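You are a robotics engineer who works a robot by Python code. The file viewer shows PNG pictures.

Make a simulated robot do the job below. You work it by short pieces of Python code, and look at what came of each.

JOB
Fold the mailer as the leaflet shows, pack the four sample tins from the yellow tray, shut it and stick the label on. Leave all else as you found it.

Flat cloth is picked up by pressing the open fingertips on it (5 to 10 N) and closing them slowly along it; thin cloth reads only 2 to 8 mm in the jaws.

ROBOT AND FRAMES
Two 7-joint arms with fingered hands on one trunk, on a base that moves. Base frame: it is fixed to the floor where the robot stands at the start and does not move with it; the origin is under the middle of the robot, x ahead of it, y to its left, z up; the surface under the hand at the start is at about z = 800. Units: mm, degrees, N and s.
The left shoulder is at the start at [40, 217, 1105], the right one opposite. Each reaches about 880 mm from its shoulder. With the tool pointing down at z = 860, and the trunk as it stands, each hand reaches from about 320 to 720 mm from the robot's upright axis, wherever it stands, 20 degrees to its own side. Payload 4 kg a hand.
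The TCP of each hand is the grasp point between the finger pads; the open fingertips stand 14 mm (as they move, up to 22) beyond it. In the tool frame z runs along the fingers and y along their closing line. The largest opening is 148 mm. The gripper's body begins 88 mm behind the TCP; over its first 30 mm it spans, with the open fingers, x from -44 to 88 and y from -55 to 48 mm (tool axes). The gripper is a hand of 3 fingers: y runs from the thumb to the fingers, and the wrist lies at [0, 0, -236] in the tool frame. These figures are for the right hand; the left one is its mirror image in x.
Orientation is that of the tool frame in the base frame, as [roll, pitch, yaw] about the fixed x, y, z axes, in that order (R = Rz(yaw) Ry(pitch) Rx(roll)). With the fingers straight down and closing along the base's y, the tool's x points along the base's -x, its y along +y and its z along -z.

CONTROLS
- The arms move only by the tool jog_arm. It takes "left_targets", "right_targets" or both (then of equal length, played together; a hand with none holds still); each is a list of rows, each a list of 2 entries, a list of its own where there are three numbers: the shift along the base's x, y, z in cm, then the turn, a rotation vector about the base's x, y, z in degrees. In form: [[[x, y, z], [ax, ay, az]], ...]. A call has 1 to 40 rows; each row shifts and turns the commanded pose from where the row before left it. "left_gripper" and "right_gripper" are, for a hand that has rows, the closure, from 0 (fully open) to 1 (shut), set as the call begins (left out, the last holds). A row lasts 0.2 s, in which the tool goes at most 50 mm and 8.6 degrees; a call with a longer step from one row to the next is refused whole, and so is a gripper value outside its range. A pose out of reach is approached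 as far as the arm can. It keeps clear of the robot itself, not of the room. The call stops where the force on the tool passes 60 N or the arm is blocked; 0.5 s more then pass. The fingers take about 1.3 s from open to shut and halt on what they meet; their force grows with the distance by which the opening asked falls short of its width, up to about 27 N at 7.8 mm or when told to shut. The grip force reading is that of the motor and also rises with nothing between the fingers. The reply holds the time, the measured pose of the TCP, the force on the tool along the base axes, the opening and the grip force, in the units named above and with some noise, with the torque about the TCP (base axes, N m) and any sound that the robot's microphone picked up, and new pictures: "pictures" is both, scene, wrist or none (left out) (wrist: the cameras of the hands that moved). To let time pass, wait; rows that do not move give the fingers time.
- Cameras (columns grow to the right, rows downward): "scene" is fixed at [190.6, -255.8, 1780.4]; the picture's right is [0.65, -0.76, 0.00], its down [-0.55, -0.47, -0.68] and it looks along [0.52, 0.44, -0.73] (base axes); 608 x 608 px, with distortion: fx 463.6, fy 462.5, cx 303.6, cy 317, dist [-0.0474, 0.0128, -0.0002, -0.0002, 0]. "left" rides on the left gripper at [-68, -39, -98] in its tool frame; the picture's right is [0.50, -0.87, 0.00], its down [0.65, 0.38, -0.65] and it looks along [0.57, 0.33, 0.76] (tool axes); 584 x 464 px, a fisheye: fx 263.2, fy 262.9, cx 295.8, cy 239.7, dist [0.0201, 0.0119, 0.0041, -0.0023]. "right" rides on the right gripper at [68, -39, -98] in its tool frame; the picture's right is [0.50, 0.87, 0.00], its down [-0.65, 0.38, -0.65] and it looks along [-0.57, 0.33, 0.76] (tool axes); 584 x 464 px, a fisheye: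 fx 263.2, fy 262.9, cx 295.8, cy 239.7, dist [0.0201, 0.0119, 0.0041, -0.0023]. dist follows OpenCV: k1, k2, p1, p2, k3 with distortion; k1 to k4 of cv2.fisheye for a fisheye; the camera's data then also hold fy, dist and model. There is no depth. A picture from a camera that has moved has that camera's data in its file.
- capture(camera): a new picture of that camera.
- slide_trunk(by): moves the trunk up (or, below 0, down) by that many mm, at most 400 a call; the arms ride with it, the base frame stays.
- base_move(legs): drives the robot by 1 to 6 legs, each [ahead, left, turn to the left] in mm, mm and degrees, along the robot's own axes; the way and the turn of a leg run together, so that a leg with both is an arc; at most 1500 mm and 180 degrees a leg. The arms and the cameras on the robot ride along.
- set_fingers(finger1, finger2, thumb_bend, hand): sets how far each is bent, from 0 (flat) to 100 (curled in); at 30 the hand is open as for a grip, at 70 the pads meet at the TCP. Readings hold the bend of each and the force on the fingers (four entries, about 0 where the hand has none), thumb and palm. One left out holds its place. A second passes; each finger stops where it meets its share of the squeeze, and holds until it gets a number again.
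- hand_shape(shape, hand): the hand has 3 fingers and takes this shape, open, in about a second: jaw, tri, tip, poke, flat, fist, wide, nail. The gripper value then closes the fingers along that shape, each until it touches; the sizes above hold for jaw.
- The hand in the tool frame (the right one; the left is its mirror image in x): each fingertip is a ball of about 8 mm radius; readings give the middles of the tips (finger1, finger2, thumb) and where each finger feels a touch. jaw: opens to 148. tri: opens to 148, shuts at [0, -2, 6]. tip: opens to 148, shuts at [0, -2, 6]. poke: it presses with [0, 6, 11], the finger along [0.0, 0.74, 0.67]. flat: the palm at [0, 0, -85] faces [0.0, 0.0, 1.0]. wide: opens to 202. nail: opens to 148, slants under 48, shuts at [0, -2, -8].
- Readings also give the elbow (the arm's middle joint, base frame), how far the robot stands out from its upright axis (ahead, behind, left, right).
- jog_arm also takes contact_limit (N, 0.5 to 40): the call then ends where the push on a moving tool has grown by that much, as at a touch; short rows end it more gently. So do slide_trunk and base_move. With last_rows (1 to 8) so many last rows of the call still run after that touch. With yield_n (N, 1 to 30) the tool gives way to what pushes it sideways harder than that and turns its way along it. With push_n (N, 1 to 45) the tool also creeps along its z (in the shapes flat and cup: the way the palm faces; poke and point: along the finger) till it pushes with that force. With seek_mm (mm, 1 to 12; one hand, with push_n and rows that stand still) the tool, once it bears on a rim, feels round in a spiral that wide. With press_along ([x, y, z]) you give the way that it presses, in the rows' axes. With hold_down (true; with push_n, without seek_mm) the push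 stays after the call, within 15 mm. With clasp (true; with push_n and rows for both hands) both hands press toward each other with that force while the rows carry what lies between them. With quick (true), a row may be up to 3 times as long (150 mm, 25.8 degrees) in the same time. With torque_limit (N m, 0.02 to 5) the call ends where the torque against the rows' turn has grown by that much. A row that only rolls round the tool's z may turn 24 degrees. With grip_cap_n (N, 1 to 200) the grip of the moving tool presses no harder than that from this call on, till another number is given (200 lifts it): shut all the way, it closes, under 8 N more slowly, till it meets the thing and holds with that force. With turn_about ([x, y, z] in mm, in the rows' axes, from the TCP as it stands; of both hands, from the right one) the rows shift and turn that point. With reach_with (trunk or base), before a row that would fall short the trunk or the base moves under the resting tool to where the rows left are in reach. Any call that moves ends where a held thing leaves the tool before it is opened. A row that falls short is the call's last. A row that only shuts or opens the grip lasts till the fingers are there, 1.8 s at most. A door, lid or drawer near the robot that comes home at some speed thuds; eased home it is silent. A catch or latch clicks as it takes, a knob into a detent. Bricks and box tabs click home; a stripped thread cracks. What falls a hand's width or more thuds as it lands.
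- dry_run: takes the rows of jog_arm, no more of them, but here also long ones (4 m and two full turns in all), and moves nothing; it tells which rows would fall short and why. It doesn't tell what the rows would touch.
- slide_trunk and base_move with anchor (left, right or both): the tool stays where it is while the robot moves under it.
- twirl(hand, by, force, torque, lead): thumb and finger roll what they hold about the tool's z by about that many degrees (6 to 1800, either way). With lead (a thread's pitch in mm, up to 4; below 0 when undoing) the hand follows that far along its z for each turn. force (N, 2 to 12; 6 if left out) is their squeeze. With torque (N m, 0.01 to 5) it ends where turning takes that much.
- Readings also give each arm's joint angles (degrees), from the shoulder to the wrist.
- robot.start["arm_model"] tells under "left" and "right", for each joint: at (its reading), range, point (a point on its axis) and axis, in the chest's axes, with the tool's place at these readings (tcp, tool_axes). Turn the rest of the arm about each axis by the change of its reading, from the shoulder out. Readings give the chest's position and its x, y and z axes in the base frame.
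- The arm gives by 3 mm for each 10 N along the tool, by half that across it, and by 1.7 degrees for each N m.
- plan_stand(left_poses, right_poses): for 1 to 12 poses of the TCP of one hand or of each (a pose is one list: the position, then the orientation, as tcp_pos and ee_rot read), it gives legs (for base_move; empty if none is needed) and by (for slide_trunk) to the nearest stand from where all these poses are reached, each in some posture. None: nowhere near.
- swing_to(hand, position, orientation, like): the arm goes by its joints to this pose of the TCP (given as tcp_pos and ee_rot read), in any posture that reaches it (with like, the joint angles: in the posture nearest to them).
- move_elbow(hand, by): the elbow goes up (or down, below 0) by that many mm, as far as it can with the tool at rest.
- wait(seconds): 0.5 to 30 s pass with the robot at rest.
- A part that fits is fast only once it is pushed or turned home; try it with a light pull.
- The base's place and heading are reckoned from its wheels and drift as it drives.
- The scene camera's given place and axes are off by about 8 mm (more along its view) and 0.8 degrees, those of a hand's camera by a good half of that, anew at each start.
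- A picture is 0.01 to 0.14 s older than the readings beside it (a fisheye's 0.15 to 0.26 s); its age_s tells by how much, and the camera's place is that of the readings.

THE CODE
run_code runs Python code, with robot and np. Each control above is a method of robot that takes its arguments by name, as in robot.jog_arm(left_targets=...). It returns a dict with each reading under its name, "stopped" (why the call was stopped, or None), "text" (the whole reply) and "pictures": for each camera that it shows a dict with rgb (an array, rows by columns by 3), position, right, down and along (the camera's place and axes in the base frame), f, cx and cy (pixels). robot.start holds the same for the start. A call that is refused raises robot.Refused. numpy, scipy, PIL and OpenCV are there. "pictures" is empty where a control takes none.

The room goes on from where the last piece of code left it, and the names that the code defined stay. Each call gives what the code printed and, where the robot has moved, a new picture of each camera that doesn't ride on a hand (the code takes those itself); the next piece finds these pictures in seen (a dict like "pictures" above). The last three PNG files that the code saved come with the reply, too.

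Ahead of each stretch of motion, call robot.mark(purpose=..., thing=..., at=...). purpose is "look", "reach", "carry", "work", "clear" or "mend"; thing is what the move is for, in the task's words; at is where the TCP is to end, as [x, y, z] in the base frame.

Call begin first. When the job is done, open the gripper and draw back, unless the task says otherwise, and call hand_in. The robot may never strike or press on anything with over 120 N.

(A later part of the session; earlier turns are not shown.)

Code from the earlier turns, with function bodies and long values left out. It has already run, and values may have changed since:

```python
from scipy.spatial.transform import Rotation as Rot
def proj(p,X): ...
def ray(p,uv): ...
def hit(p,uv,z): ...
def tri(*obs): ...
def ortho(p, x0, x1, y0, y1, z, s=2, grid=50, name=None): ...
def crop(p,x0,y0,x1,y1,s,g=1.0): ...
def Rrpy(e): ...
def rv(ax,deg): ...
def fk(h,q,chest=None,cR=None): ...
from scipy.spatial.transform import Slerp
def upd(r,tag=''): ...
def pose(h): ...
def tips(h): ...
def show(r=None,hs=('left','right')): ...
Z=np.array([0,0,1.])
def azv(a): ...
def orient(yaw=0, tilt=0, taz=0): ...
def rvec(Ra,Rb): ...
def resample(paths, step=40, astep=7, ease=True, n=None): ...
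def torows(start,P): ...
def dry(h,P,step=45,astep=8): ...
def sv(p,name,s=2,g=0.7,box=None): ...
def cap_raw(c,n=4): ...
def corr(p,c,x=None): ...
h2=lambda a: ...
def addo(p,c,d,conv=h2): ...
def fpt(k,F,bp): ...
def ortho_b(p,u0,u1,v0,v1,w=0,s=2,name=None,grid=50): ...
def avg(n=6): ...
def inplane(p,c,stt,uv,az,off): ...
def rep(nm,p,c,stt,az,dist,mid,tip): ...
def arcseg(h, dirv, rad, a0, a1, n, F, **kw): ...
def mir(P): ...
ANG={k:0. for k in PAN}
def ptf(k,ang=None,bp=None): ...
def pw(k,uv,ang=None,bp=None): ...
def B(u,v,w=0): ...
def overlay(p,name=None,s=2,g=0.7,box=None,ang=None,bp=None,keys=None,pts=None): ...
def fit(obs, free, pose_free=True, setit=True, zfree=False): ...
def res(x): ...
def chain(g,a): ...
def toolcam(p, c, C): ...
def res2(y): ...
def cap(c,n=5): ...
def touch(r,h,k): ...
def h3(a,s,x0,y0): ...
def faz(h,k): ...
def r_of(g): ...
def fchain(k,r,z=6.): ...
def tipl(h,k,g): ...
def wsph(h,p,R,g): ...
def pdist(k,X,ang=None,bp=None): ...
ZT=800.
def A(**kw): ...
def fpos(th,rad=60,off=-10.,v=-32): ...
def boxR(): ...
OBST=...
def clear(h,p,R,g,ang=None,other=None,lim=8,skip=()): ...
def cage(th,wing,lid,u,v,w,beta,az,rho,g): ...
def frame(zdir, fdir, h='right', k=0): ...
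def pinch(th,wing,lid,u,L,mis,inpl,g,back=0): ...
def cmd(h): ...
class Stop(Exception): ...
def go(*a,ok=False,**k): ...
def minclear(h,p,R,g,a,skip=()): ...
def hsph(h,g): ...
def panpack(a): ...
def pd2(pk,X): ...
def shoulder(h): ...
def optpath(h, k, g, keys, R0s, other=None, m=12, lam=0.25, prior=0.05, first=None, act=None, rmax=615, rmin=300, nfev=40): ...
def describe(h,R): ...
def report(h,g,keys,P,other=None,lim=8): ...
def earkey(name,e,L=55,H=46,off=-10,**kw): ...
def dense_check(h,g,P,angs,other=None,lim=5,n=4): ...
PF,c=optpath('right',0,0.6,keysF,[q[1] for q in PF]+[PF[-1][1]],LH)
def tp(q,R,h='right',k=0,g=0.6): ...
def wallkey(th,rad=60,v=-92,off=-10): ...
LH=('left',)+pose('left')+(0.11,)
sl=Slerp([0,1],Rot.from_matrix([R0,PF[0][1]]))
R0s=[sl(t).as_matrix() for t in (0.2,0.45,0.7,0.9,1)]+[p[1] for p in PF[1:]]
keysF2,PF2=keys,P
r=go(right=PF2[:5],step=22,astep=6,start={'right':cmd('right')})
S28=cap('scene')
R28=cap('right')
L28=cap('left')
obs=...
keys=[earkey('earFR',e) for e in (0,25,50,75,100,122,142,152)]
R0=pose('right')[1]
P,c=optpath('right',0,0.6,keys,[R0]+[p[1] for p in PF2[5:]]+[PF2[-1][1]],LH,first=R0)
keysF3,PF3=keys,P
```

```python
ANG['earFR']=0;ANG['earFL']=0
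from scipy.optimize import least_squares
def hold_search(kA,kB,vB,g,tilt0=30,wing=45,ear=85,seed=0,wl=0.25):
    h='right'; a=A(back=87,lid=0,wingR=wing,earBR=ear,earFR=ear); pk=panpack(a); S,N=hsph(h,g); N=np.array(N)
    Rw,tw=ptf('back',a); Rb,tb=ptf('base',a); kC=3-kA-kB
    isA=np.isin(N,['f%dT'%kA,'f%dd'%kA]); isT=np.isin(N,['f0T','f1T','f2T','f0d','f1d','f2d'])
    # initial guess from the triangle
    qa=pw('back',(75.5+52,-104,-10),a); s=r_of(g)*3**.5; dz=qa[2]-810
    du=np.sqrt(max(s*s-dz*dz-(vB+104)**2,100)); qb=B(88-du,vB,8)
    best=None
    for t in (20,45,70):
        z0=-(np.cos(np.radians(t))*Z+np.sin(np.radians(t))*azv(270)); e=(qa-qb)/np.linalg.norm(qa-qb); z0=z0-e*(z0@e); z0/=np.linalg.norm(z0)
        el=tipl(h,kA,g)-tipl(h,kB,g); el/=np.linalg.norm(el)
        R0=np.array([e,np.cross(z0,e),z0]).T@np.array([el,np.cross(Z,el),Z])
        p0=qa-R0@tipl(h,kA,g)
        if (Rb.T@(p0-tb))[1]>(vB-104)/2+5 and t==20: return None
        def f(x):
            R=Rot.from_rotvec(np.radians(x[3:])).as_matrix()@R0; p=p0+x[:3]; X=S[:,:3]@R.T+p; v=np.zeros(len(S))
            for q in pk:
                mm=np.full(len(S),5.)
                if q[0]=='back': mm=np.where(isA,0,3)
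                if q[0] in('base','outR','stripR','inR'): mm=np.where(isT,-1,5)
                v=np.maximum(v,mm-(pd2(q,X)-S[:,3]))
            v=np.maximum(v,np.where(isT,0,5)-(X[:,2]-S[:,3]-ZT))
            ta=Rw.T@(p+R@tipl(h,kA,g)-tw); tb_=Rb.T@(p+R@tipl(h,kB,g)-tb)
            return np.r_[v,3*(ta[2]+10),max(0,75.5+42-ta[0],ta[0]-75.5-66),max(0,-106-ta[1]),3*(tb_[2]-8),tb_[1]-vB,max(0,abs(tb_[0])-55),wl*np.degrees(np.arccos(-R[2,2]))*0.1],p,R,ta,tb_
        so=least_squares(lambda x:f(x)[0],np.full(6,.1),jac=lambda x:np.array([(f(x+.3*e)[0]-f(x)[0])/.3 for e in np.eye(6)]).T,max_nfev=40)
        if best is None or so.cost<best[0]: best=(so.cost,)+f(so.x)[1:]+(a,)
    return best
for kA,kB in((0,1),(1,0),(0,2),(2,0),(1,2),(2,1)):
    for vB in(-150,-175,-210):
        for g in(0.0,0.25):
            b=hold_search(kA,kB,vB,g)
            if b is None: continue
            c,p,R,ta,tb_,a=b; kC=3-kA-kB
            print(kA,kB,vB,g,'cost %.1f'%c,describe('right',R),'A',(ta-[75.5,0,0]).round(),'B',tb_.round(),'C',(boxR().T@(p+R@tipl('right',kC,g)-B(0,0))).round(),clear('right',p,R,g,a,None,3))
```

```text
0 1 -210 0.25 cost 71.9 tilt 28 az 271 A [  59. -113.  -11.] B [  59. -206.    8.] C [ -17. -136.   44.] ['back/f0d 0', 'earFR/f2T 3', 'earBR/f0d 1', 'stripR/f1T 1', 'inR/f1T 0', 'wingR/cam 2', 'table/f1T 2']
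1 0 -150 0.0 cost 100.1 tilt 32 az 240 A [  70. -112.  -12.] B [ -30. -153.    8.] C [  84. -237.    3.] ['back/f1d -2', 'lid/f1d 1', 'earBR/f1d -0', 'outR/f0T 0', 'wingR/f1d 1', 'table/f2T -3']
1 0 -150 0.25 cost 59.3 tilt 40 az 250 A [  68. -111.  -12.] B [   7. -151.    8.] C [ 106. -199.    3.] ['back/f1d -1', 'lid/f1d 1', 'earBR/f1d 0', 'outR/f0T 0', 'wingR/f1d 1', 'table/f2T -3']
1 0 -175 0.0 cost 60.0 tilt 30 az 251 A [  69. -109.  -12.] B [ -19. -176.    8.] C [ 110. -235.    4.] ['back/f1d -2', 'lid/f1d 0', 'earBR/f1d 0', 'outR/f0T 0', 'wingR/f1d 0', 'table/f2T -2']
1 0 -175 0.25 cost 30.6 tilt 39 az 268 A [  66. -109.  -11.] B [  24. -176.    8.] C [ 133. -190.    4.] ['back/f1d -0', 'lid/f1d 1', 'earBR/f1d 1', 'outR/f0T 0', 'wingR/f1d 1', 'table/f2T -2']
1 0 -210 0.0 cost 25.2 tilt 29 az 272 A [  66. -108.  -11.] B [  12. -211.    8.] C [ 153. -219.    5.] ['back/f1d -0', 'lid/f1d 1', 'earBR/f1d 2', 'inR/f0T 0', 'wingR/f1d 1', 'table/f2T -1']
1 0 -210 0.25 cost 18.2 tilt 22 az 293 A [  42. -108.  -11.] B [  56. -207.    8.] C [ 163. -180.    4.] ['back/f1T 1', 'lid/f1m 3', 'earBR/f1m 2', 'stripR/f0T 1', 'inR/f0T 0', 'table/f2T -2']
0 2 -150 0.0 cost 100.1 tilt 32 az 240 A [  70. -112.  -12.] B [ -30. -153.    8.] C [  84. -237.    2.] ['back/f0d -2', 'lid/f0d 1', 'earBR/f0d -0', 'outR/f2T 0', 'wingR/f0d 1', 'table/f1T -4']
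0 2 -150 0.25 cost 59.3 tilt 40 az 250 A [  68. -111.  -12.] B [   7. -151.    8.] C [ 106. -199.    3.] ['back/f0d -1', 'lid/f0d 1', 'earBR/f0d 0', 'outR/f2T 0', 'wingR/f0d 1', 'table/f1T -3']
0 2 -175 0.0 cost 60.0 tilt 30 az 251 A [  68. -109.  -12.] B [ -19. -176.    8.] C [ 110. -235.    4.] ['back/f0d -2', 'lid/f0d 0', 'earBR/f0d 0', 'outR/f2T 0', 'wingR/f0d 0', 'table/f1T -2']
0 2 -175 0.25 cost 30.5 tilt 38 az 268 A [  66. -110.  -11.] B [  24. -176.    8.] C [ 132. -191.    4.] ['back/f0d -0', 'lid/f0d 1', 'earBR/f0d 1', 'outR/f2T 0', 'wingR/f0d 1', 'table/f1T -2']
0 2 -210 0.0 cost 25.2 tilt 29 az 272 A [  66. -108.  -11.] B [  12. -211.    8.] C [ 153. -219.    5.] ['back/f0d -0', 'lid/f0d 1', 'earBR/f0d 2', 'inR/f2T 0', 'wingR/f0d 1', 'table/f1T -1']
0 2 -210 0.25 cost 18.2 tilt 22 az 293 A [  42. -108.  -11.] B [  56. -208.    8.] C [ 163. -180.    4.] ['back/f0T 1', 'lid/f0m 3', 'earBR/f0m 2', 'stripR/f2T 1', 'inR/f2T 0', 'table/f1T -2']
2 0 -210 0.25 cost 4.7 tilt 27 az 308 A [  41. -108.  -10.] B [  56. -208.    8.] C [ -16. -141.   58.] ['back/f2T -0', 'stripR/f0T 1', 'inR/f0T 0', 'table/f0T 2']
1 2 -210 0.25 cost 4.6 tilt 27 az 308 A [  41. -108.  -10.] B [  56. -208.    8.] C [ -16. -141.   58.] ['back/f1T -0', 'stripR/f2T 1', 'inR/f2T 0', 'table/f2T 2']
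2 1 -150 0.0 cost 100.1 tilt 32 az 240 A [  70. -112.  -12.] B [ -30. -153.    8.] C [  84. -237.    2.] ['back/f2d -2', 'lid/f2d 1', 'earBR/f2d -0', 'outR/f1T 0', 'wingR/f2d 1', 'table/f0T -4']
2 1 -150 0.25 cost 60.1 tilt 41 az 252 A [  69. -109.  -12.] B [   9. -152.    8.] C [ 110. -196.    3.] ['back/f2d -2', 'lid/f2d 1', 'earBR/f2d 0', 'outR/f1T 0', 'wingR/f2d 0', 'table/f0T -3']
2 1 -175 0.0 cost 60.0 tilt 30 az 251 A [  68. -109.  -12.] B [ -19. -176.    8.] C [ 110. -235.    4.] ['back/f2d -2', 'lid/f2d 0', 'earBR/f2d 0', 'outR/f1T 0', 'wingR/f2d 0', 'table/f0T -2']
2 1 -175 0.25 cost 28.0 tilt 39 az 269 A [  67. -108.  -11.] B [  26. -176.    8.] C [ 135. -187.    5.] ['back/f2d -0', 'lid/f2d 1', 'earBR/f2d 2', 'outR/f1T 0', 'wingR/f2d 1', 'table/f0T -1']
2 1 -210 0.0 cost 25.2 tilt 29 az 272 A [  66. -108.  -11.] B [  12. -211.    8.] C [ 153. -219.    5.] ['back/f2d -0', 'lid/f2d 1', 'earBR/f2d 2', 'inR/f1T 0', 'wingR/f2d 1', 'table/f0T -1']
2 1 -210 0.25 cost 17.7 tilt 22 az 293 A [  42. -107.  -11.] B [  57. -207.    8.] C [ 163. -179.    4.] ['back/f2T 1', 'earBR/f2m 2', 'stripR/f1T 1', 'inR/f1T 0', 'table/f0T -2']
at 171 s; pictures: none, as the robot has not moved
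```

```python
def hold2(kA,kB,vB,g,wing=37,earF=85,earB=78,wl=0.25,vA=-100):
    h='right'; a=A(back=87,lid=0,wingR=wing,earBR=earB,earFR=earF); pk=panpack(a); S,N=hsph(h,g); N=np.array(N)
    Rw,tw=ptf('back',a); Rb,tb=ptf('base',a)
    isA=np.isin(N,['f%dT'%kA,'f%dd'%kA]); isT=np.isin(N,['f%dT'%kB,'f%dd'%kB]); isM=N=='f%dm'%kB
    qa=pw('back',(75.5+55,vA,-10),a); s=r_of(g)*3**.5; dz=qa[2]-810
    du=np.sqrt(max(s*s-dz*dz-(vB-vA)**2,100)); qb=B(88-du,vB,8)
    t=70; z0=-(np.cos(np.radians(t))*Z+np.sin(np.radians(t))*azv(270)); e=(qa-qb)/np.linalg.norm(qa-qb); z0=z0-e*(z0@e); z0/=np.linalg.norm(z0)
    el=tipl(h,kA,g)-tipl(h,kB,g); el/=np.linalg.norm(el)
    R0=np.array([e,np.cross(z0,e),z0]).T@np.array([el,np.cross(Z,el),Z]); p0=qa-R0@tipl(h,kA,g)
    if (p0+R0@tipl(h,3-kA-kB,g))[2]<830: return None
    def f(x):
        R=Rot.from_rotvec(np.radians(x[3:])).as_matrix()@R0; p=p0+x[:3]; X=S[:,:3]@R.T+p; v=np.zeros(len(S))
        for q in pk:
            mm=np.full(len(S),7.)
            if q[0]=='back': mm=np.where(isA,0,4)
            if q[0] in('base','outR','stripR','inR'): mm=np.where(isT,-1,np.where(isM,2,7))
            if q[0] in('earFR','earBR'): mm=np.full(len(S),1.)
            v=np.maximum(v,mm-(pd2(q,X)-S[:,3]))
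        v=np.maximum(v,np.where(isT|isM,0,7)-(X[:,2]-S[:,3]-ZT))
        ta=Rw.T@(p+R@tipl(h,kA,g)-tw); tb_=Rb.T@(p+R@tipl(h,kB,g)-tb)
        return np.r_[v,3*(ta[2]+10),max(0,75.5+40-ta[0],ta[0]-75.5-64),max(0,vA-ta[1]),3*(tb_[2]-8),tb_[1]-vB,max(0,abs(tb_[0])-55),wl*np.degrees(np.arccos(-R[2,2]))*0.1],p,R,ta,tb_
    so=least_squares(lambda x:f(x)[0],np.full(6,.1),jac=lambda x:np.array([(f(x+.3*e)[0]-f(x)[0])/.3 for e in np.eye(6)]).T,max_nfev=40)
    return (so.cost,)+f(so.x)[1:]+(a,)
HS={}
for kA,kB in((0,1),(1,0),(0,2),(2,0),(1,2),(2,1)):
    for vB in(-104,-140,-160):
        for g in(0.0,0.2,0.4):
            b=hold2(kA,kB,vB,g,earF=115 if vB>-120 else 85)
            if b is None: continue
            c,p,R,ta,tb_,a=b; kC=3-kA-kB; HS[kA,kB,vB,g]=b
            print(kA,kB,vB,g,'cost %.1f'%c,describe('right',R),'A',(ta-[75.5,0,0]).round(),'B',tb_.round(),'C',(boxR().T@(p+R@tipl('right',kC,g)-B(0,0))).round(),clear('right',p,R,g,a,None,4))
```

```text
0 1 -104 0.0 cost 76.4 tilt 90 az 274 A [  40. -102.  -11.] B [ -50. -105.    8.] C [  -8. -104.  144.] ['base/f1T 0', 'back/f0d -2', 'earFR/f1T -7', 'earBR/f0d -1', 'outR/f1d 1', 'table/f1T 2']
0 1 -104 0.2 cost 5.1 tilt 80 az 272 A [  40. -101.  -10.] B [ -24. -105.    8.] C [  4. -85. 119.] ['base/f1T 0', 'back/f0T 0', 'earFR/f1T 1', 'earBR/f0d 1', 'outR/f1d 1', 'table/f1T 2']
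0 1 -104 0.4 cost 1.4 tilt 64 az 267 A [ 40. -97. -10.] B [   3. -104.    8.] C [ 18. -66.  89.] ['base/f1T 0', 'back/f0T 0', 'earBR/f1m 1', 'outR/f1d 3', 'table/f1T 2']
0 1 -140 0.0 cost 2.9 tilt 88 az 289 A [  41. -100.  -10.] B [ -45. -140.    8.] C [  -7. -123.  144.] ['back/f0T 0', 'earBR/f0d 2', 'outR/f1T 0', 'table/f1T 2']
0 1 -140 0.2 cost 1.2 tilt 61 az 283 A [ 50. -98. -10.] B [ -12. -140.    8.] C [-11. -83. 109.] ['back/f0T 0', 'outR/f1T 0', 'table/f1T 2']
0 1 -140 0.4 cost 1.1 tilt 58 az 283 A [ 55. -99. -10.] B [  22. -140.    8.] C [  3. -96.  85.] ['back/f0T 0', 'earBR/f1T 1', 'outR/f1T 0', 'table/f1T 2']
0 1 -160 0.0 cost 1.7 tilt 72 az 294 A [  40. -100.  -10.] B [ -37. -160.    8.] C [ -15. -106.  137.] ['back/f0T 0', 'earBR/f0d 3', 'outR/f1T 0', 'table/f1T 2']
0 1 -160 0.2 cost 1.0 tilt 56 az 291 A [ 55. -99. -10.] B [   1. -160.    8.] C [-16. -98. 105.] ['back/f0T 0', 'outR/f1T 0', 'table/f1T 2']
0 1 -160 0.4 cost 0.8 tilt 52 az 297 A [  50. -100.  -10.] B [  34. -160.    8.] C [   3. -112.   79.] ['back/f0T -0', 'outR/f1T 0', 'table/f1T 2']
2 0 -104 0.0 cost 104.2 tilt 70 az 268 A [  40. -104.  -11.] B [ -50. -105.    8.] C [ -6. -61. 136.] ['base/f0T 0', 'back/f2d -3', 'earFR/f0T -8', 'earBR/f2d -3', 'table/f0T 2']
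2 0 -104 0.2 cost 21.2 tilt 66 az 268 A [  40. -101.  -11.] B [ -24. -105.    8.] C [  6. -62. 112.] ['base/f0T 0', 'back/f2d -2', 'earFR/f0T 1', 'earBR/f2m -1', 'table/f0T 2']
2 0 -104 0.4 cost 8.7 tilt 64 az 266 A [  40. -100.  -10.] B [   3. -105.    8.] C [ 20. -67.  89.] ['base/f0T 0', 'back/f2d -0', 'earBR/f2m 1', 'outR/f0d 3', 'table/f0T 2']
2 0 -140 0.0 cost 6.9 tilt 75 az 284 A [  59. -101.  -10.] B [ -38. -140.    8.] C [ -25. -100.  144.] ['back/f2d -0', 'earBR/f2d 1', 'outR/f0T 0', 'table/f0T 2']
2 0 -140 0.2 cost 1.4 tilt 67 az 287 A [  42. -100.  -10.] B [ -16. -140.    8.] C [ -4. -91. 113.] ['back/f2T 0', 'earBR/f2d 4', 'outR/f0T 0', 'table/f0T 2']
2 0 -140 0.4 cost 1.0 tilt 57 az 283 A [ 55. -98. -10.] B [  23. -140.    8.] C [  3. -94.  84.] ['back/f2T 0', 'earBR/f0T 1', 'outR/f0T -0', 'table/f0T 2']
2 0 -160 0.0 cost 1.9 tilt 71 az 294 A [  44. -100.  -10.] B [ -36. -160.    8.] C [ -18. -105.  138.] ['back/f2T 0', 'earBR/f2d 3', 'outR/f0T 0', 'table/f0T 2']
2 0 -160 0.2 cost 1.0 tilt 55 az 291 A [ 55. -99. -10.] B [   1. -160.    8.] C [-17. -96. 104.] ['back/f2T 0', 'outR/f0T -0', 'table/f0T 2']
2 0 -160 0.4 cost 0.7 tilt 48 az 292 A [  55. -100.  -10.] B [  39. -160.    8.] C [   1. -111.   74.] ['back/f2T -0', 'outR/f0T 0', 'table/f0T 2']
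1 2 -104 0.0 cost 76.4 tilt 90 az 274 A [  40. -102.  -11.] B [ -50. -105.    8.] C [  -8. -104.  144.] ['base/f2T 0', 'back/f1d -2', 'earFR/f2T -7', 'earBR/f1d -1', 'outR/f2d 1', 'table/f2T 2']
1 2 -104 0.2 cost 5.1 tilt 80 az 272 A [  40. -101.  -10.] B [ -24. -105.    8.] C [  4. -85. 119.] ['base/f2T 0', 'back/f1T 0', 'earFR/f2T 1', 'earBR/f1d 1', 'outR/f2d 2', 'table/f2T 2']
1 2 -104 0.4 cost 1.7 tilt 63 az 265 A [  40. -100.  -10.] B [   2. -104.    8.] C [ 20. -66.  88.] ['base/f2T 0', 'back/f1T 0', 'earBR/f2m 1', 'table/f2T 2']
1 2 -140 0.0 cost 2.9 tilt 88 az 289 A [  41. -100.  -10.] B [ -45. -140.    8.] C [  -7. -123.  144.] ['back/f1T 0', 'earBR/f1d 2', 'outR/f2T 0', 'table/f2T 2']
1 2 -140 0.2 cost 1.2 tilt 61 az 283 A [ 50. -98. -10.] B [ -12. -140.    8.] C [-11. -83. 109.] ['back/f1T 0', 'outR/f2T 0', 'table/f2T 2']
1 2 -140 0.4 cost 1.0 tilt 57 az 283 A [ 55. -98. -10.] B [  23. -140.    8.] C [  3. -94.  84.] ['back/f1T 0', 'earBR/f2T 1', 'outR/f2T -0', 'table/f2T 2']
1 2 -160 0.0 cost 1.7 tilt 72 az 294 A [  40. -100.  -10.] B [ -37. -160.    8.] C [ -15. -106.  137.] ['back/f1T 0', 'earBR/f1d 3', 'outR/f2T 0', 'table/f2T 2']
1 2 -160 0.2 cost 1.0 tilt 55 az 291 A [ 55. -98. -10.] B [   1. -160.    8.] C [-17. -97. 104.] ['back/f1T 0', 'outR/f2T 0', 'table/f2T 2']
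1 2 -160 0.4 cost 0.7 tilt 48 az 292 A [  55. -100.  -10.] B [  39. -160.    8.] C [   1. -111.   74.] ['back/f1T -0', 'outR/f2T 0', 'table/f2T 2']
at 171 s; pictures: none, as the robot has not moved
```

```python
def tri_pose(h,g,kA,qa,kB,qb,zdir):
    e=np.array(qa,float)-qb; e/=np.linalg.norm(e); z0=np.array(zdir,float); z0=z0-e*(z0@e); z0/=np.linalg.norm(z0)
    el=tipl(h,kA,g)-tipl(h,kB,g); el/=np.linalg.norm(el)
    R=np.array([e,np.cross(z0,e),z0]).T@np.array([el,np.cross(Z,el),Z]); return qa-R@tipl(h,kA,g),R
def zd(tilt,az): return -(np.cos(np.radians(tilt))*Z+np.sin(np.radians(tilt))*azv(az))
def opt2(h,keys,other=None,m=9,lam=0.15,prior=0.05,first=None,rmax=612,rmin=300,nfev=30,verbose=True):
    # key: dict(a=angles,g=closure,t=[(finger,point,weights)],touch={panel:[fingers] or 'all'},init=(p,R))
    S2=None if other is None else wsph(*other)[0]; sh=shoulder(h); pre=[]
    for K in keys:
        S,N=hsph(h,K['g']); N=np.array(N); pk=panpack(K['a']); mm=[]
        for q in pk+[('table',)]:
            x=np.full(len(S),float(K.get('m',m))); t=K.get('touch',{}).get(q[0])
            if t=='all': x[:]=-99
            elif t is not None:
                for j in t: x[N=='f%dT'%j]=-4; x[N=='f%dd'%j]=0; x[N=='f%dm'%j]=3
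            mm.append(x)
        pre.append((S,pk,mm))
    def one(i,x):
        K=keys[i]; S,pk,mm=pre[i]; R=Rot.from_rotvec(np.radians(x[3:])).as_matrix()@K['init'][1]; p=K['init'][0]+x[:3]; X=S[:,:3]@R.T+p; v=np.zeros(len(S))
        for q,y in zip(pk,mm):
            if y[0]>-90: v=np.maximum(v,y-(pd2(q,X)-S[:,3]))
        v=np.maximum(v,mm[-1]-(X[:,2]-S[:,3]-ZT))
        for lo,hi in OBST.values(): v=np.maximum(v,m+4-(np.linalg.norm(np.maximum(0,np.maximum(np.array(lo)-X,X-np.array(hi))),axis=1)-S[:,3]))
        if S2 is not None: v=np.maximum(v,m+10-(np.linalg.norm(X[:,None]-S2[None,:,:3],axis=-1)-S[:,None,3]-S2[None,:,3]).min(1))
        d=np.linalg.norm(p-236*R[:,2]-sh)
        r=[v,[max(0,d-rmax,rmin-d)],K.get('prior',prior)*x[3:],0.01*x[:3]]
        for k,q,w in K['t']:
            e=p+R@(tipl(h,k,K['g']) if k is not None else np.zeros(3))-q
            r.append(w@e if np.ndim(w)==2 else np.array(w)*(boxR().T@e))
        return np.concatenate(r),p,R
    cache={}
    def f(x):
        r=[];Rs=[]
        for i in range(len(keys)):
            w=x[6*i:6*i+6]; key=(i,)+tuple(w)
            if key not in cache: cache[key]=one(i,w)
            r.append(cache[key][0]); Rs.append(cache[key][2])
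        if first is not None: r.append(lam*rvec(first,Rs[0]))
        r+=[lam*rvec(Rs[i],Rs[i+1]) for i in range(len(keys)-1)]
        return np.concatenate(r)
    def jac(x):
        f0=f(x); return np.array([(f(x+0.3*e)-f0)/0.3 for e in np.eye(len(x))]).T
    so=least_squares(f,np.full(6*len(keys),0.1),x_scale=10,max_nfev=nfev,jac=jac)
    P=[one(i,so.x[6*i:6*i+6])[1:] for i in range(len(keys))]
    if verbose:
        print('cost %.1f'%so.cost)
        for K,(p,R) in zip(keys,P): print(describe(h,R),'tips',[inb(p+R@tipl(h,k,K['g'])).round().astype(int).tolist() for k in range(3)],'wr',(p-236*R[:,2]).round().astype(int),clear(h,p,R,K['g'],K['a'],other,5))
    return P
def inb(q): return boxR().T@(np.array(q)-B(0,0))
gH=0.36
def Hkey(th,vA,vB,zB,off=-10,H=45,touchB=False,ears=None,tilt=62):
    a=A(back=th,lid=1,earFR=78,earBR=72); qa=pw('back',(75.5+H,vA,off),a); s=r_of(gH)*3**.5; ia=inb(qa)
    qb=B(ia[0]-np.sqrt(s*s-(ia[1]-vB)**2-(ia[2]-zB)**2),vB,zB)
    t={'back':[1]}
    if touchB: t.update({'base':[2],'outR':[2],'table':[2],'earFR':'all','earBR':'all'})
    return dict(a=a,g=gH,t=[(1,qa,[2,1,0.6]),(2,qb,[0.05,0.7 if touchB else 0.1,2 if touchB else 0.5])],touch=t,init=tri_pose('right',gH,1,qa,2,qb,zd(tilt,275)),m=7)
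keysH=[Hkey(60,-150,-185,22,-17),Hkey(60,-100,-158,20,-15),Hkey(74,-98,-152,20),Hkey(87,-96,-146,20),Hkey(87,-96,-122,17,touchB=True),Hkey(87,-96,-99,14,touchB=True),Hkey(87,-96,-99,8,touchB=True)]
PH=opt2('right',keysH,LH)
```

```text
cost 41.2
tilt 60 az 295 tips [[46, -135, 99], [113, -150, 31], [26, -189, 23]] wr [ 778 -367  972] []
tilt 61 az 302 tips [[41, -98, 98], [111, -100, 32], [32, -153, 19]] wr [ 801 -314  968] ['back/f1T 5']
tilt 58 az 300 tips [[19, -99, 97], [97, -98, 41], [22, -153, 18]] wr [ 776 -312  984] ['back/f1T -0']
tilt 54 az 291 tips [[0, -98, 90], [87, -99, 50], [17, -151, 12]] wr [ 733 -318  994] ['back/f1T -1', 'earBR/f2T 4', 'outR/f2T 4', 'wingR/f0p 5']
tilt 64 az 280 tips [[12, -79, 102], [88, -96, 46], [0, -122, 17]] wr [ 697 -333  962] ['back/f1T -0', 'earFR/f2d -2', 'earBR/f2m -2']
tilt 67 az 267 tips [[17, -64, 101], [88, -96, 45], [-3, -99, 14]] wr [ 647 -328  950] ['back/f1T 0', 'earFR/f2m -6', 'earBR/f1m 3']
tilt 69 az 266 tips [[14, -66, 97], [88, -96, 44], [-1, -99, 8]] wr [ 643 -331  940] ['base/f2T 0', 'back/f1T 0', 'earFR/f2m -6', 'earBR/f1m 3', 'outR/f2d 5', 'table/f2T 2']
at 171 s; pictures: none, as the robot has not moved
```

```python
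aF=A(earFR=85)
kb=[earkey('earFR',e,off=o) for e,o in((128,-11),(100,-14))]
Pb=[tp(k[1],PF3[i][1],'right',0,0.6) for k,i in zip(kb,(6,5))]
Ra=Pb[-1][1]; Rb_=PH[0][1]; print(rvec(Ra,Rb_),np.linalg.norm(rvec(Ra,Rb_)))
sl=Slerp([0,1],Rot.from_matrix([Ra,Rb_]))
mid=[]
for t,q in((0.12,B(-5,-160,80)),(0.35,B(18,-178,82)),(0.6,B(38,-180,74)),(0.82,B(52,-172,62))):
    mid.append(dict(a=aF,g=gH if t>0.2 else 0.45,t=[(None,q,[.2,.2,.2])],init=(q,sl(t).as_matrix()),prior=0.3,m=12))
PM=opt2('right',mid,LH,lam=0.0)
path=Pb+PM+PH[:2]
dense_check('right',[0.6,0.6,0.45]+[gH]*5,path,[kb[0][0],kb[1][0]]+[aF]*6,LH,8)
print(dry('right',PF3+path+PH[2:]))
```

```text
[ -8.79 157.72 -66.31] 171.31779739742822
cost 0.1
tilt 67 az 251 tips [[-14, -171, 33], [-36, -130, 103], [41, -164, 96]] wr [ 554 -387  974] []
tilt 54 az 255 tips [[-24, -184, 46], [15, -139, 122], [68, -197, 67]] wr [ 600 -383 1023] []
tilt 47 az 272 tips [[-17, -171, 74], [71, -145, 103], [61, -210, 33]] wr [ 674 -371 1037] []
tilt 51 az 288 tips [[11, -150, 93], [102, -148, 66], [39, -204, 20]] wr [ 739 -364 1015] []
{'0:earFR/f0T': 1.0, '4:wingR/f1m': 5.0, '5:earBR/f0T': 6.0, '6:back/f1T': 5.0, '6:earBR/f1T': 8.0, '6:wingR/body': 7.0}
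every row is in reach
right fingertips at the last pose, as now bent (base frame): [[645.0, -94.0, 883.0], [697.0, -112.0, 847.0], [637.0, -117.0, 822.0]]
at 171 s; pictures: scene
```

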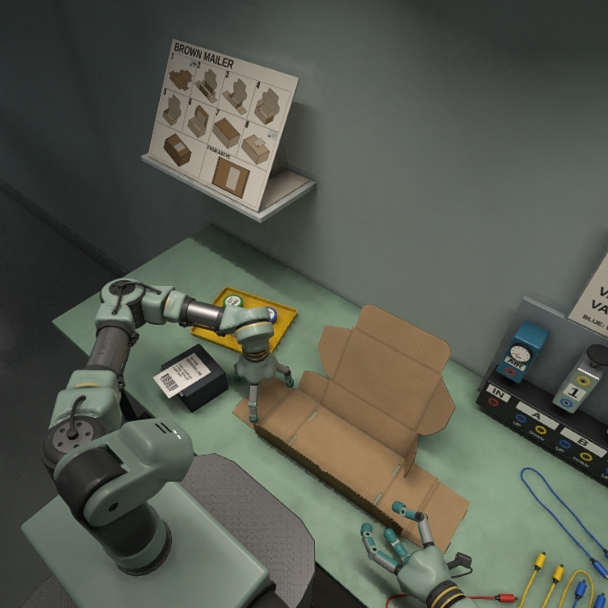

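```python
def Hkey(th,vA,vB,zB,off=-10,H=45,touchB=False,tilt=62,kA=0,kB=1):
    a=A(back=th,lid=1,earFR=78,earBR=72); qa=pw('back',(75.5+H,vA,off),a); s=r_of(gH)*3**.5; ia=inb(qa)
    qb=B(ia[0]-np.sqrt(s*s-(ia[1]-vB)**2-(ia[2]-zB)**2),vB,zB)
    t={'back':[kA]}
    if touchB: t.update({'base':[kB],'outR':[kB],'table':[kB],'earFR':'all','earBR':'all'})
    return dict(a=a,g=gH,t=[(kA,qa,[2,1,0.6]),(kB,qb,[0.05,0.7 if touchB else 0.1,2 if touchB else 0.5])],touch=t,init=tri_pose('right',gH,kA,qa,kB,qb,zd(tilt,275)),m=7)
keysH=[Hkey(60,-150,-195,22,-17),Hkey(60,-100,-158,20,-15),Hkey(74,-98,-152,20),Hkey(87,-96,-146,20),Hkey(87,-96,-122,17,touchB=True),Hkey(87,-96,-99,14,touchB=True),Hkey(87,-96,-99,8,touchB=True)]
PH=opt2('right',keysH,LH)
Rb_=PH[0][1]; print(rvec(Ra,Rb_),np.linalg.norm(rvec(Ra,Rb_)))
sl=Slerp([0,1],Rot.from_matrix([Ra,Rb_]))
mid=[]
for t,q in((0.15,B(-5,-160,78)),(0.45,B(20,-188,70)),(0.78,B(50,-192,60))):
    mid.append(dict(a=aF,g=gH if t>0.2 else 0.45,t=[(None,q,[.2,.2,.2])],init=(q,sl(t).as_matrix()),prior=0.3,m=12))
PM=opt2('right',mid,LH,lam=0.0)
path=Pb+PM+PH[:2]
dense_check('right',[0.6,0.6,0.45]+[gH]*4,path,[kb[0][0],kb[1][0]]+[aF]*5,LH,8)
print(dry('right',PF3+path+PH[2:]))
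```

```text
cost 42.3
tilt 60 az 295 tips [[113, -150, 31], [26, -190, 23], [47, -135, 99]] wr [ 781 -365  974] []
tilt 64 az 302 tips [[111, -100, 31], [31, -151, 21], [44, -99, 100]] wr [ 804 -318  960] []
tilt 58 az 300 tips [[97, -98, 41], [22, -153, 18], [20, -99, 97]] wr [ 776 -313  983] ['back/f0T -0']
tilt 54 az 291 tips [[87, -99, 51], [17, -152, 12], [0, -98, 90]] wr [ 733 -318  995] ['back/f0T -1', 'earBR/f1T 4', 'outR/f1T 4', 'wingR/f2p 5']
tilt 64 az 280 tips [[88, -96, 46], [0, -122, 17], [12, -79, 102]] wr [ 697 -333  962] ['back/f0T -0', 'earFR/f1d -4', 'earBR/f1d -0']
tilt 67 az 267 tips [[88, -96, 44], [-3, -99, 14], [17, -65, 101]] wr [ 648 -329  949] ['back/f0T 0', 'earFR/f1m -7', 'earBR/f0m 3']
tilt 67 az 265 tips [[88, -96, 44], [-1, -99, 8], [14, -63, 96]] wr [ 641 -327  946] ['base/f1T 0', 'back/f0T 0', 'earFR/f1m -7', 'earBR/f0m 3', 'outR/f1m 3', 'table/f1T 2']
[ -9.89 -50.77  60.15] 79.33128088113504
cost 0.0
tilt 74 az 260 tips [[11, -170, 33], [-50, -141, 83], [28, -151, 113]] wr [ 583 -405  944] []
tilt 72 az 273 tips [[54, -195, 26], [-35, -185, 61], [41, -167, 117]] wr [ 663 -432  944] []
tilt 66 az 287 tips [[96, -188, 28], [2, -208, 37], [48, -164, 108]] wr [ 744 -416  958] []
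{'0:earFR/f0T': 1.0, '1:earFR/f1T': 7.0, '4:earBR/f2T': 6.0, '5:back/f0T': 6.0, '5:earBR/f0T': 8.0}
every row is in reach
right fingertips at the last pose, as now bent (base frame): [[697.0, -111.0, 846.0], [637.0, -117.0, 822.0], [646.0, -91.0, 882.0]]
at 171 s; pictures: scene
```

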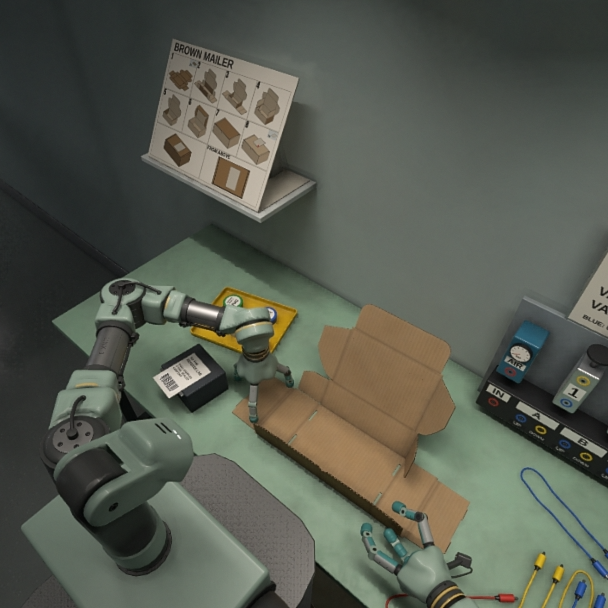

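```python
robot.mark(purpose='work',thing='right front ear of the mailer',at=PF3[-1][0].round().tolist())
r=go(right=PF3,step=16,astep=6,still=2); show(r,('right',))
Rov=cap('right',2)
robot.mark(purpose='reach',thing='back wall and floor of the mailer (to hold them)',at=PH[0][0].round().tolist())
r=go(right=Pb+PM[:1],step=24,astep=7)
r=go(right=PM[1:]+PH[:1],step=30,astep=7.5,rg=gH); show(r)
S29=cap('scene');R29=cap('right');L29=cap('left')
ANG['earFR']=85
overlay(S29,'a.png',4,0.7,(240,290,530,580));overlay(R29,'b.png',2);overlay(Rov,'c.png',2,ang=A(earFR=148))
```

```text
stopped: None | clock 174.0
right p [572.1, -92.8, 887.3] rot [-112.4, 44.7, -30.8] F [0.3, -0.8, 0.8] T [0.02, -0.06, -0.01] w 58.5 gf 0.1 ff [0.7, 0.1, 0.0, 0.0, 0.0, 0.1]
   tips [[578.3, -98.5, 850.6], [540.4, -74.9, 895.5], [601.7, -87.4, 910.2]] q [43.7, 65.5, -66.2, 128.9, -71.7, 22.1, -11.0] bend [54.0, 54.0, 54.0]
   > left_mean force: [3.88, 0.4, 27.77]
   > left_still pressing with: 28
   > left_touch: [[-69.4, 36.9, 13.0], [67.5, 40.6, 13.4], [-0.4, -73.9, 11.0]]
   > right_mean force: [0.18, -0.4, 0.54]
   > right_touch: [[29.5, 23.3, 11.1], -, -]
   > right joints allow a turn about the tool's z of: [310.0, -160.0]
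stopped: None | clock 178.4
left p [618.0, 230.3, 814.5] rot [180.0, -1.0, -118.8] F [3.1, 0.7, 28.0] T [-0.6, 0.83, 0.2] w 132.0 gf 0.2 ff [3.8, 18.1, 0.1, 0.0, 5.8, 0.0]
   tips [[616.8, 303.7, 807.7], [553.7, 191.6, 810.4], [683.0, 194.6, 808.6]] q [82.6, 49.9, -90.0, 115.7, -128.7, 104.2, 4.3] bend [34.0, 34.0, 34.0]
right p [693.3, -179.9, 857.9] rot [-120.2, -4.6, 28.1] F [-0.2, 0.3, -0.2] T [0.0, 0.01, 0.01] w 95.9 gf 0.1 ff [0.0, 0.0, 0.0, 0.0, 0.0, 0.0]
   tips [[741.0, -164.5, 834.6], [656.9, -209.0, 826.6], [674.8, -152.2, 902.4]] q [68.5, 38.7, -69.5, 59.5, -87.1, 116.1, -140.2] bend [45.0, 44.0, 44.0]
   > left_still pressing with: 28
   > left_touch: [[-69.8, 36.5, 12.9], [68.2, 41.6, 13.0], [-0.1, -73.8, 12.5]]
   > right joints allow a turn about the tool's z of: [310.0, -30.0]
at 178 s; pictures: scene, a.png, b.png, c.png
```

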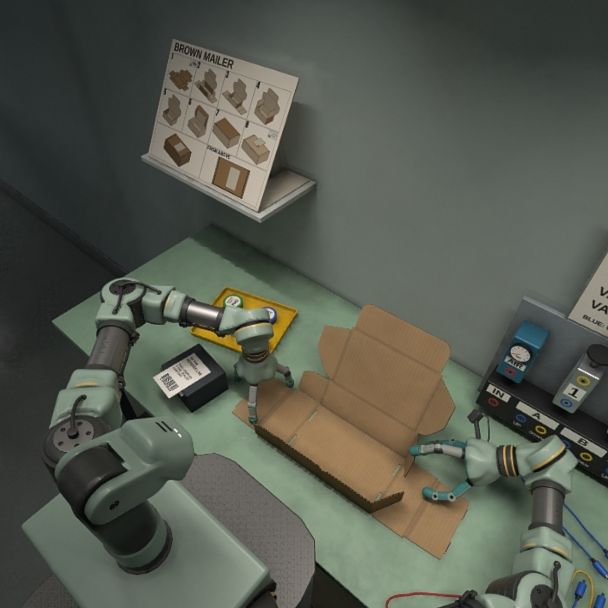

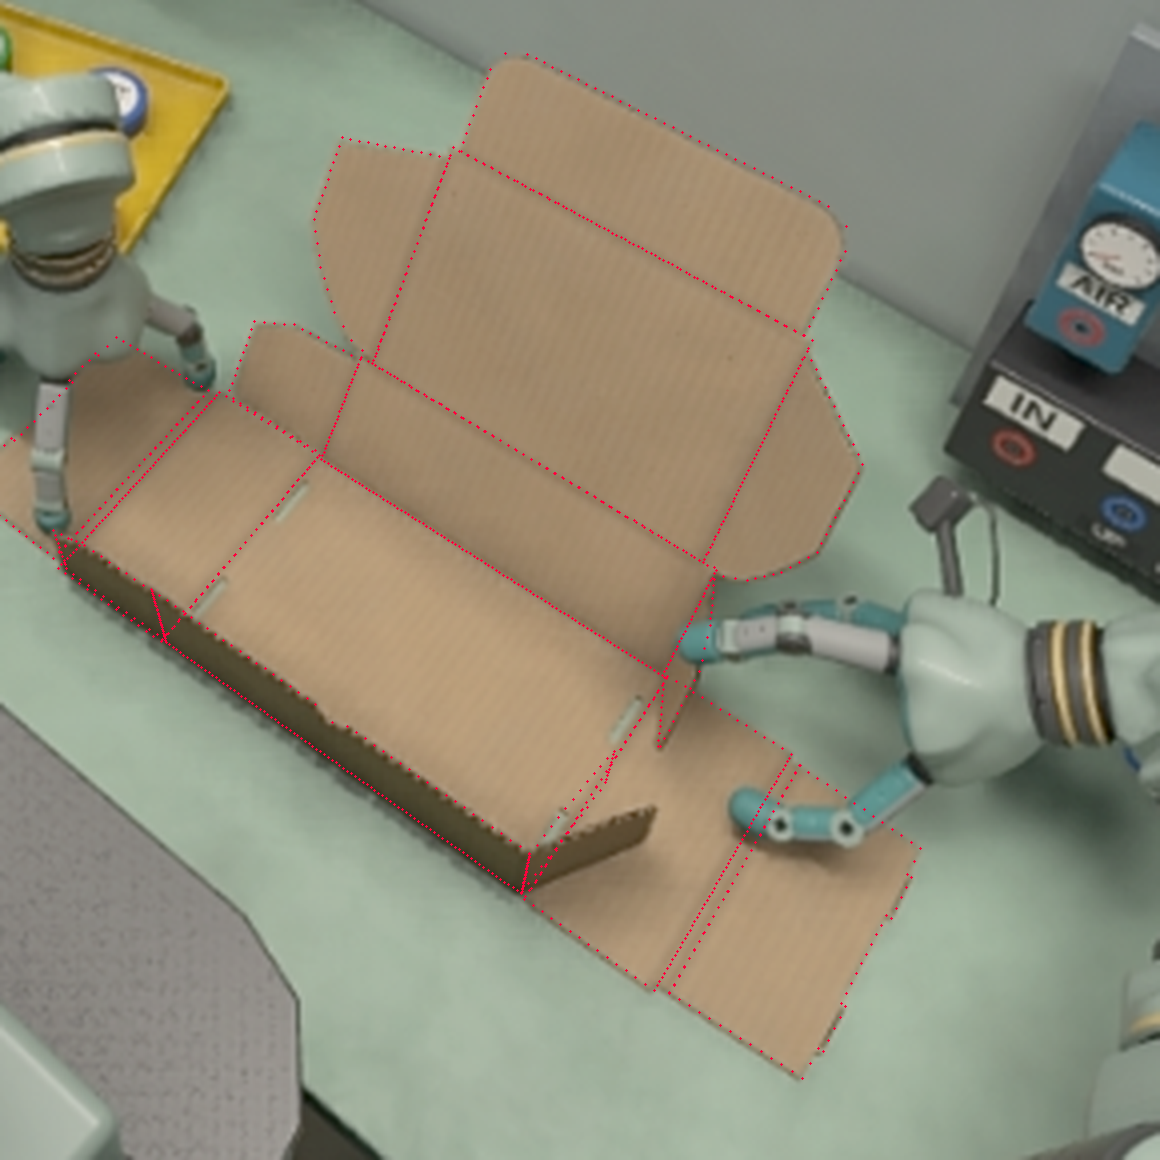

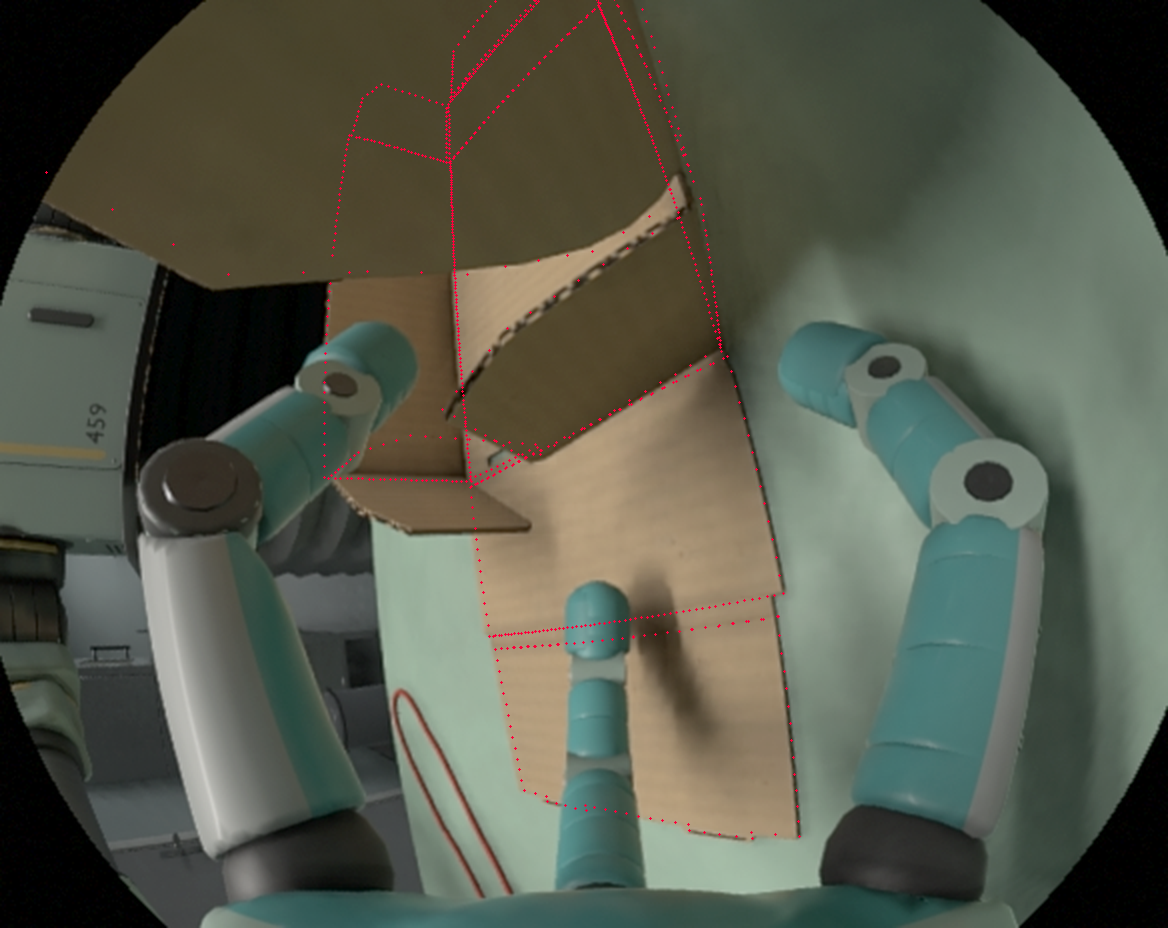

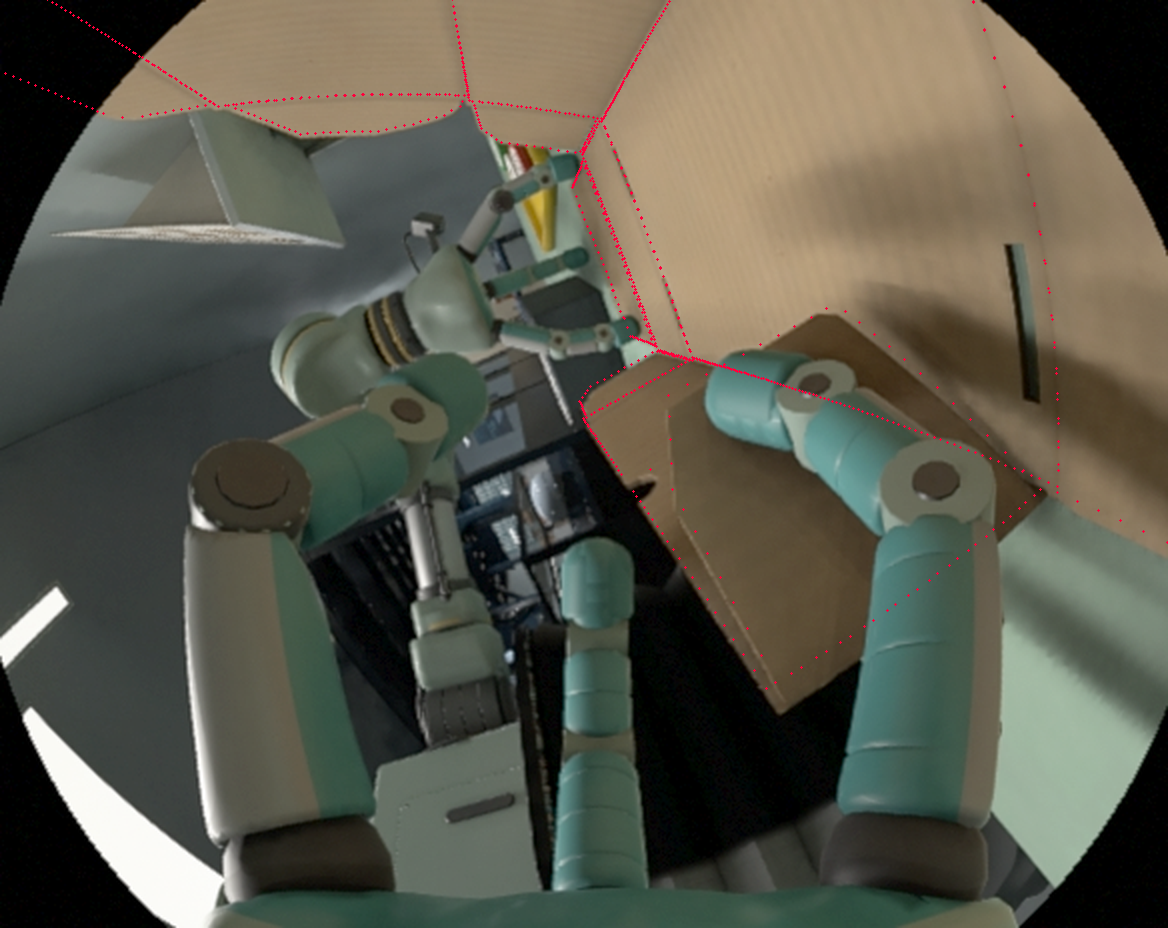

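```python
obs=[(R29,'earFR',(-82,-190),h2((531,527))),(R29,'earFR',(-133.5,-190),h2((410,533))),(S29,'earFR',(-133.5,-190),h3((656,806),4,240,290)),(R29,'earBR',(82,-190),h2((536,461))),(R29,'earBR',(133.5,-190),h2((446,416)))]
fit(obs,['earFR','earBR'],pose_free=False)
gH=0.38
def Hkey(th,vA,vB,zB,off=-10,H=45,touchB=False,tilt=62,kA=0,kB=1):
    a=A(back=th,lid=1); qa=pw('back',(75.5+H,vA,off),a); s=r_of(gH)*3**.5; ia=inb(qa)
    qb=B(ia[0]-np.sqrt(s*s-(ia[1]-vB)**2-(ia[2]-zB)**2),vB,zB)
    t={'back':[kA]}
    if touchB: t.update({'base':[kB],'outR':[kB],'table':[kB],'earFR':'all','earBR':'all'})
    return dict(a=a,g=gH,t=[(kA,qa,[2,1,0.6]),(kB,qb,[0.05,0.7 if touchB else 0.1,2 if touchB else 0.5])],touch=t,init=tri_pose('right',gH,kA,qa,kB,qb,zd(tilt,275)),m=7)
keysH=[Hkey(60,-100,-158,20,-15),Hkey(74,-98,-152,20),Hkey(86,-96,-146,20),Hkey(86,-96,-122,17,touchB=True),Hkey(86,-96,-100,14,touchB=True),Hkey(86,-96,-100,8,touchB=True)]
PH=opt2('right',keysH,LH,first=pose('right')[1])
print(dry('right',PH))
```

```text
BP [621.13 -21.     2.9  802.  ] {'earFR': np.float64(58.3), 'earBR': np.float64(70.7)} res [0.7 1.5 0.6 4.1 0.6]
cost 39.3
tilt 64 az 302 tips [[111, -100, 31], [33, -150, 20], [45, -100, 97]] wr [ 805 -318  959] []
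tilt 58 az 301 tips [[97, -98, 42], [26, -154, 18], [21, -101, 95]] wr [ 780 -312  982] ['back/f0T -0']
tilt 55 az 293 tips [[88, -99, 51], [22, -152, 13], [3, -102, 89]] wr [ 742 -318  992] ['back/f0T -1', 'earBR/f1T 5', 'outR/f1T 5']
tilt 64 az 280 tips [[89, -96, 46], [3, -122, 17], [14, -80, 99]] wr [ 701 -332  963] ['back/f0T -0', 'earBR/f1m -3']
tilt 67 az 267 tips [[89, -96, 44], [0, -100, 14], [19, -65, 99]] wr [ 651 -328  950] ['back/f0T -0', 'earFR/f1p -7', 'earBR/f0m 4']
tilt 66 az 265 tips [[89, -96, 44], [3, -100, 8], [16, -65, 93]] wr [ 644 -327  947] ['base/f1T 0', 'back/f0T 0', 'earFR/f1p -7', 'earBR/f0m 3', 'outR/f1d 3', 'table/f1T 2']
every row is in reach
right fingertips at the last pose, as now bent (base frame): [[716.0, -113.0, 845.0], [629.0, -122.0, 808.0], [640.0, -85.0, 896.0]]
at 178 s; pictures: scene
```

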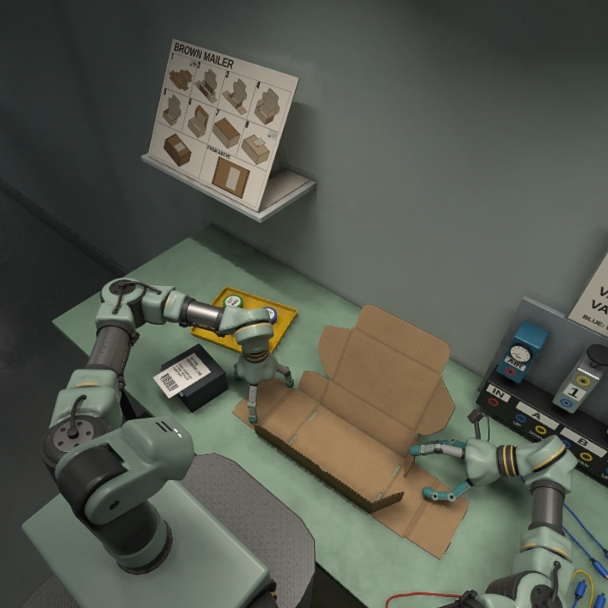

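```python
gH=0.36
keysH=[Hkey(60,-100,-158,20,-15),Hkey(74,-98,-152,20),Hkey(86,-96,-146,20),Hkey(86,-96,-122,17,touchB=True),Hkey(86,-96,-100,14,touchB=True),Hkey(86,-96,-100,8,touchB=True)]
PH=opt2('right',keysH,LH,first=pose('right')[1])
robot.mark(purpose='work',thing='back wall of the mailer (push upright and hold)',at=PH[-1][0].round().tolist())
r=go(right=PH[:5],step=16,astep=5,still=2); show(r); touch(r,'right',0)
S30=cap('scene');R30=cap('right');L30=cap('left')
ANG.update(back=86,lid=1)
overlay(S30,'a.png',4,0.7,(240,260,530,550));overlay(R30,'b.png',2);overlay(L30,'c.png',2)
```

```text
cost 38.7
tilt 63 az 302 tips [[111, -100, 31], [31, -152, 20], [44, -99, 99]] wr [ 805 -317  960] []
tilt 58 az 301 tips [[97, -99, 41], [23, -155, 18], [19, -100, 97]] wr [ 778 -312  983] ['back/f0T -0']
tilt 54 az 292 tips [[88, -99, 50], [18, -153, 12], [1, -99, 90]] wr [ 737 -317  996] ['back/f0T -1', 'earBR/f1T 4', 'outR/f1T 4', 'wingR/f2p 5']
tilt 64 az 281 tips [[89, -96, 45], [1, -122, 17], [13, -79, 102]] wr [ 700 -332  962] ['back/f0T -0', 'earBR/f1m -1']
tilt 66 az 268 tips [[89, -96, 44], [-2, -100, 14], [18, -64, 101]] wr [ 651 -328  952] ['back/f0T 0', 'earFR/f1p -9', 'earBR/f0m 3']
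tilt 67 az 266 tips [[89, -96, 44], [0, -100, 8], [15, -64, 96]] wr [ 644 -327  947] ['base/f1T 0', 'back/f0T 0', 'earFR/f1p -8', 'earBR/f0m 3', 'outR/f1d 3', 'table/f1T 2']
stopped: None | clock 182.4
left p [616.1, 229.9, 814.6] rot [179.9, -1.2, -119.1] F [1.8, -1.8, 28.5] T [-0.23, 0.77, 0.08] w 132.7 gf 0.1 ff [7.3, 16.3, 0.1, 0.0, 4.9, 0.0]
   tips [[615.3, 304.3, 806.8], [552.8, 191.6, 809.8], [680.9, 193.8, 808.6]] q [82.6, 49.8, -90.0, 115.4, -128.5, 104.2, 3.9] bend [34.0, 34.0, 34.0]
right p [659.2, -112.0, 856.8] rot [-115.2, -18.5, 5.7] F [2.3, 0.1, -0.1] T [0.01, -0.04, 0.01] w 94.6 gf 0.0 ff [1.0, 0.1, 0.1, 0.0, 0.1, 0.1]
   tips [[713.6, -112.4, 846.6], [623.2, -121.7, 814.8], [641.7, -84.5, 901.8]] q [43.9, 48.8, -48.5, 99.6, -80.7, 67.2, -101.7] bend [45.0, 44.0, 44.0]
   > left_mean force: [2.54, -0.26, 27.82]
   > left_still pressing with: 28
   > left_touch: [[-70.4, 36.5, 12.9], [67.8, 40.9, 13.2], [-0.2, -74.7, 11.7]]
   > right_mean force: [0.84, -0.18, 0.06]
   > right_touch: [[41.1, 24.1, 4.6], -, -]
   > right joints allow a turn about the tool's z of: [340.0, -70.0]
touch [ 706.09 -113.45  847.3 ] off [-7.53 -1.09  0.66]
at 182 s; pictures: scene, a.png, b.png, c.png
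```

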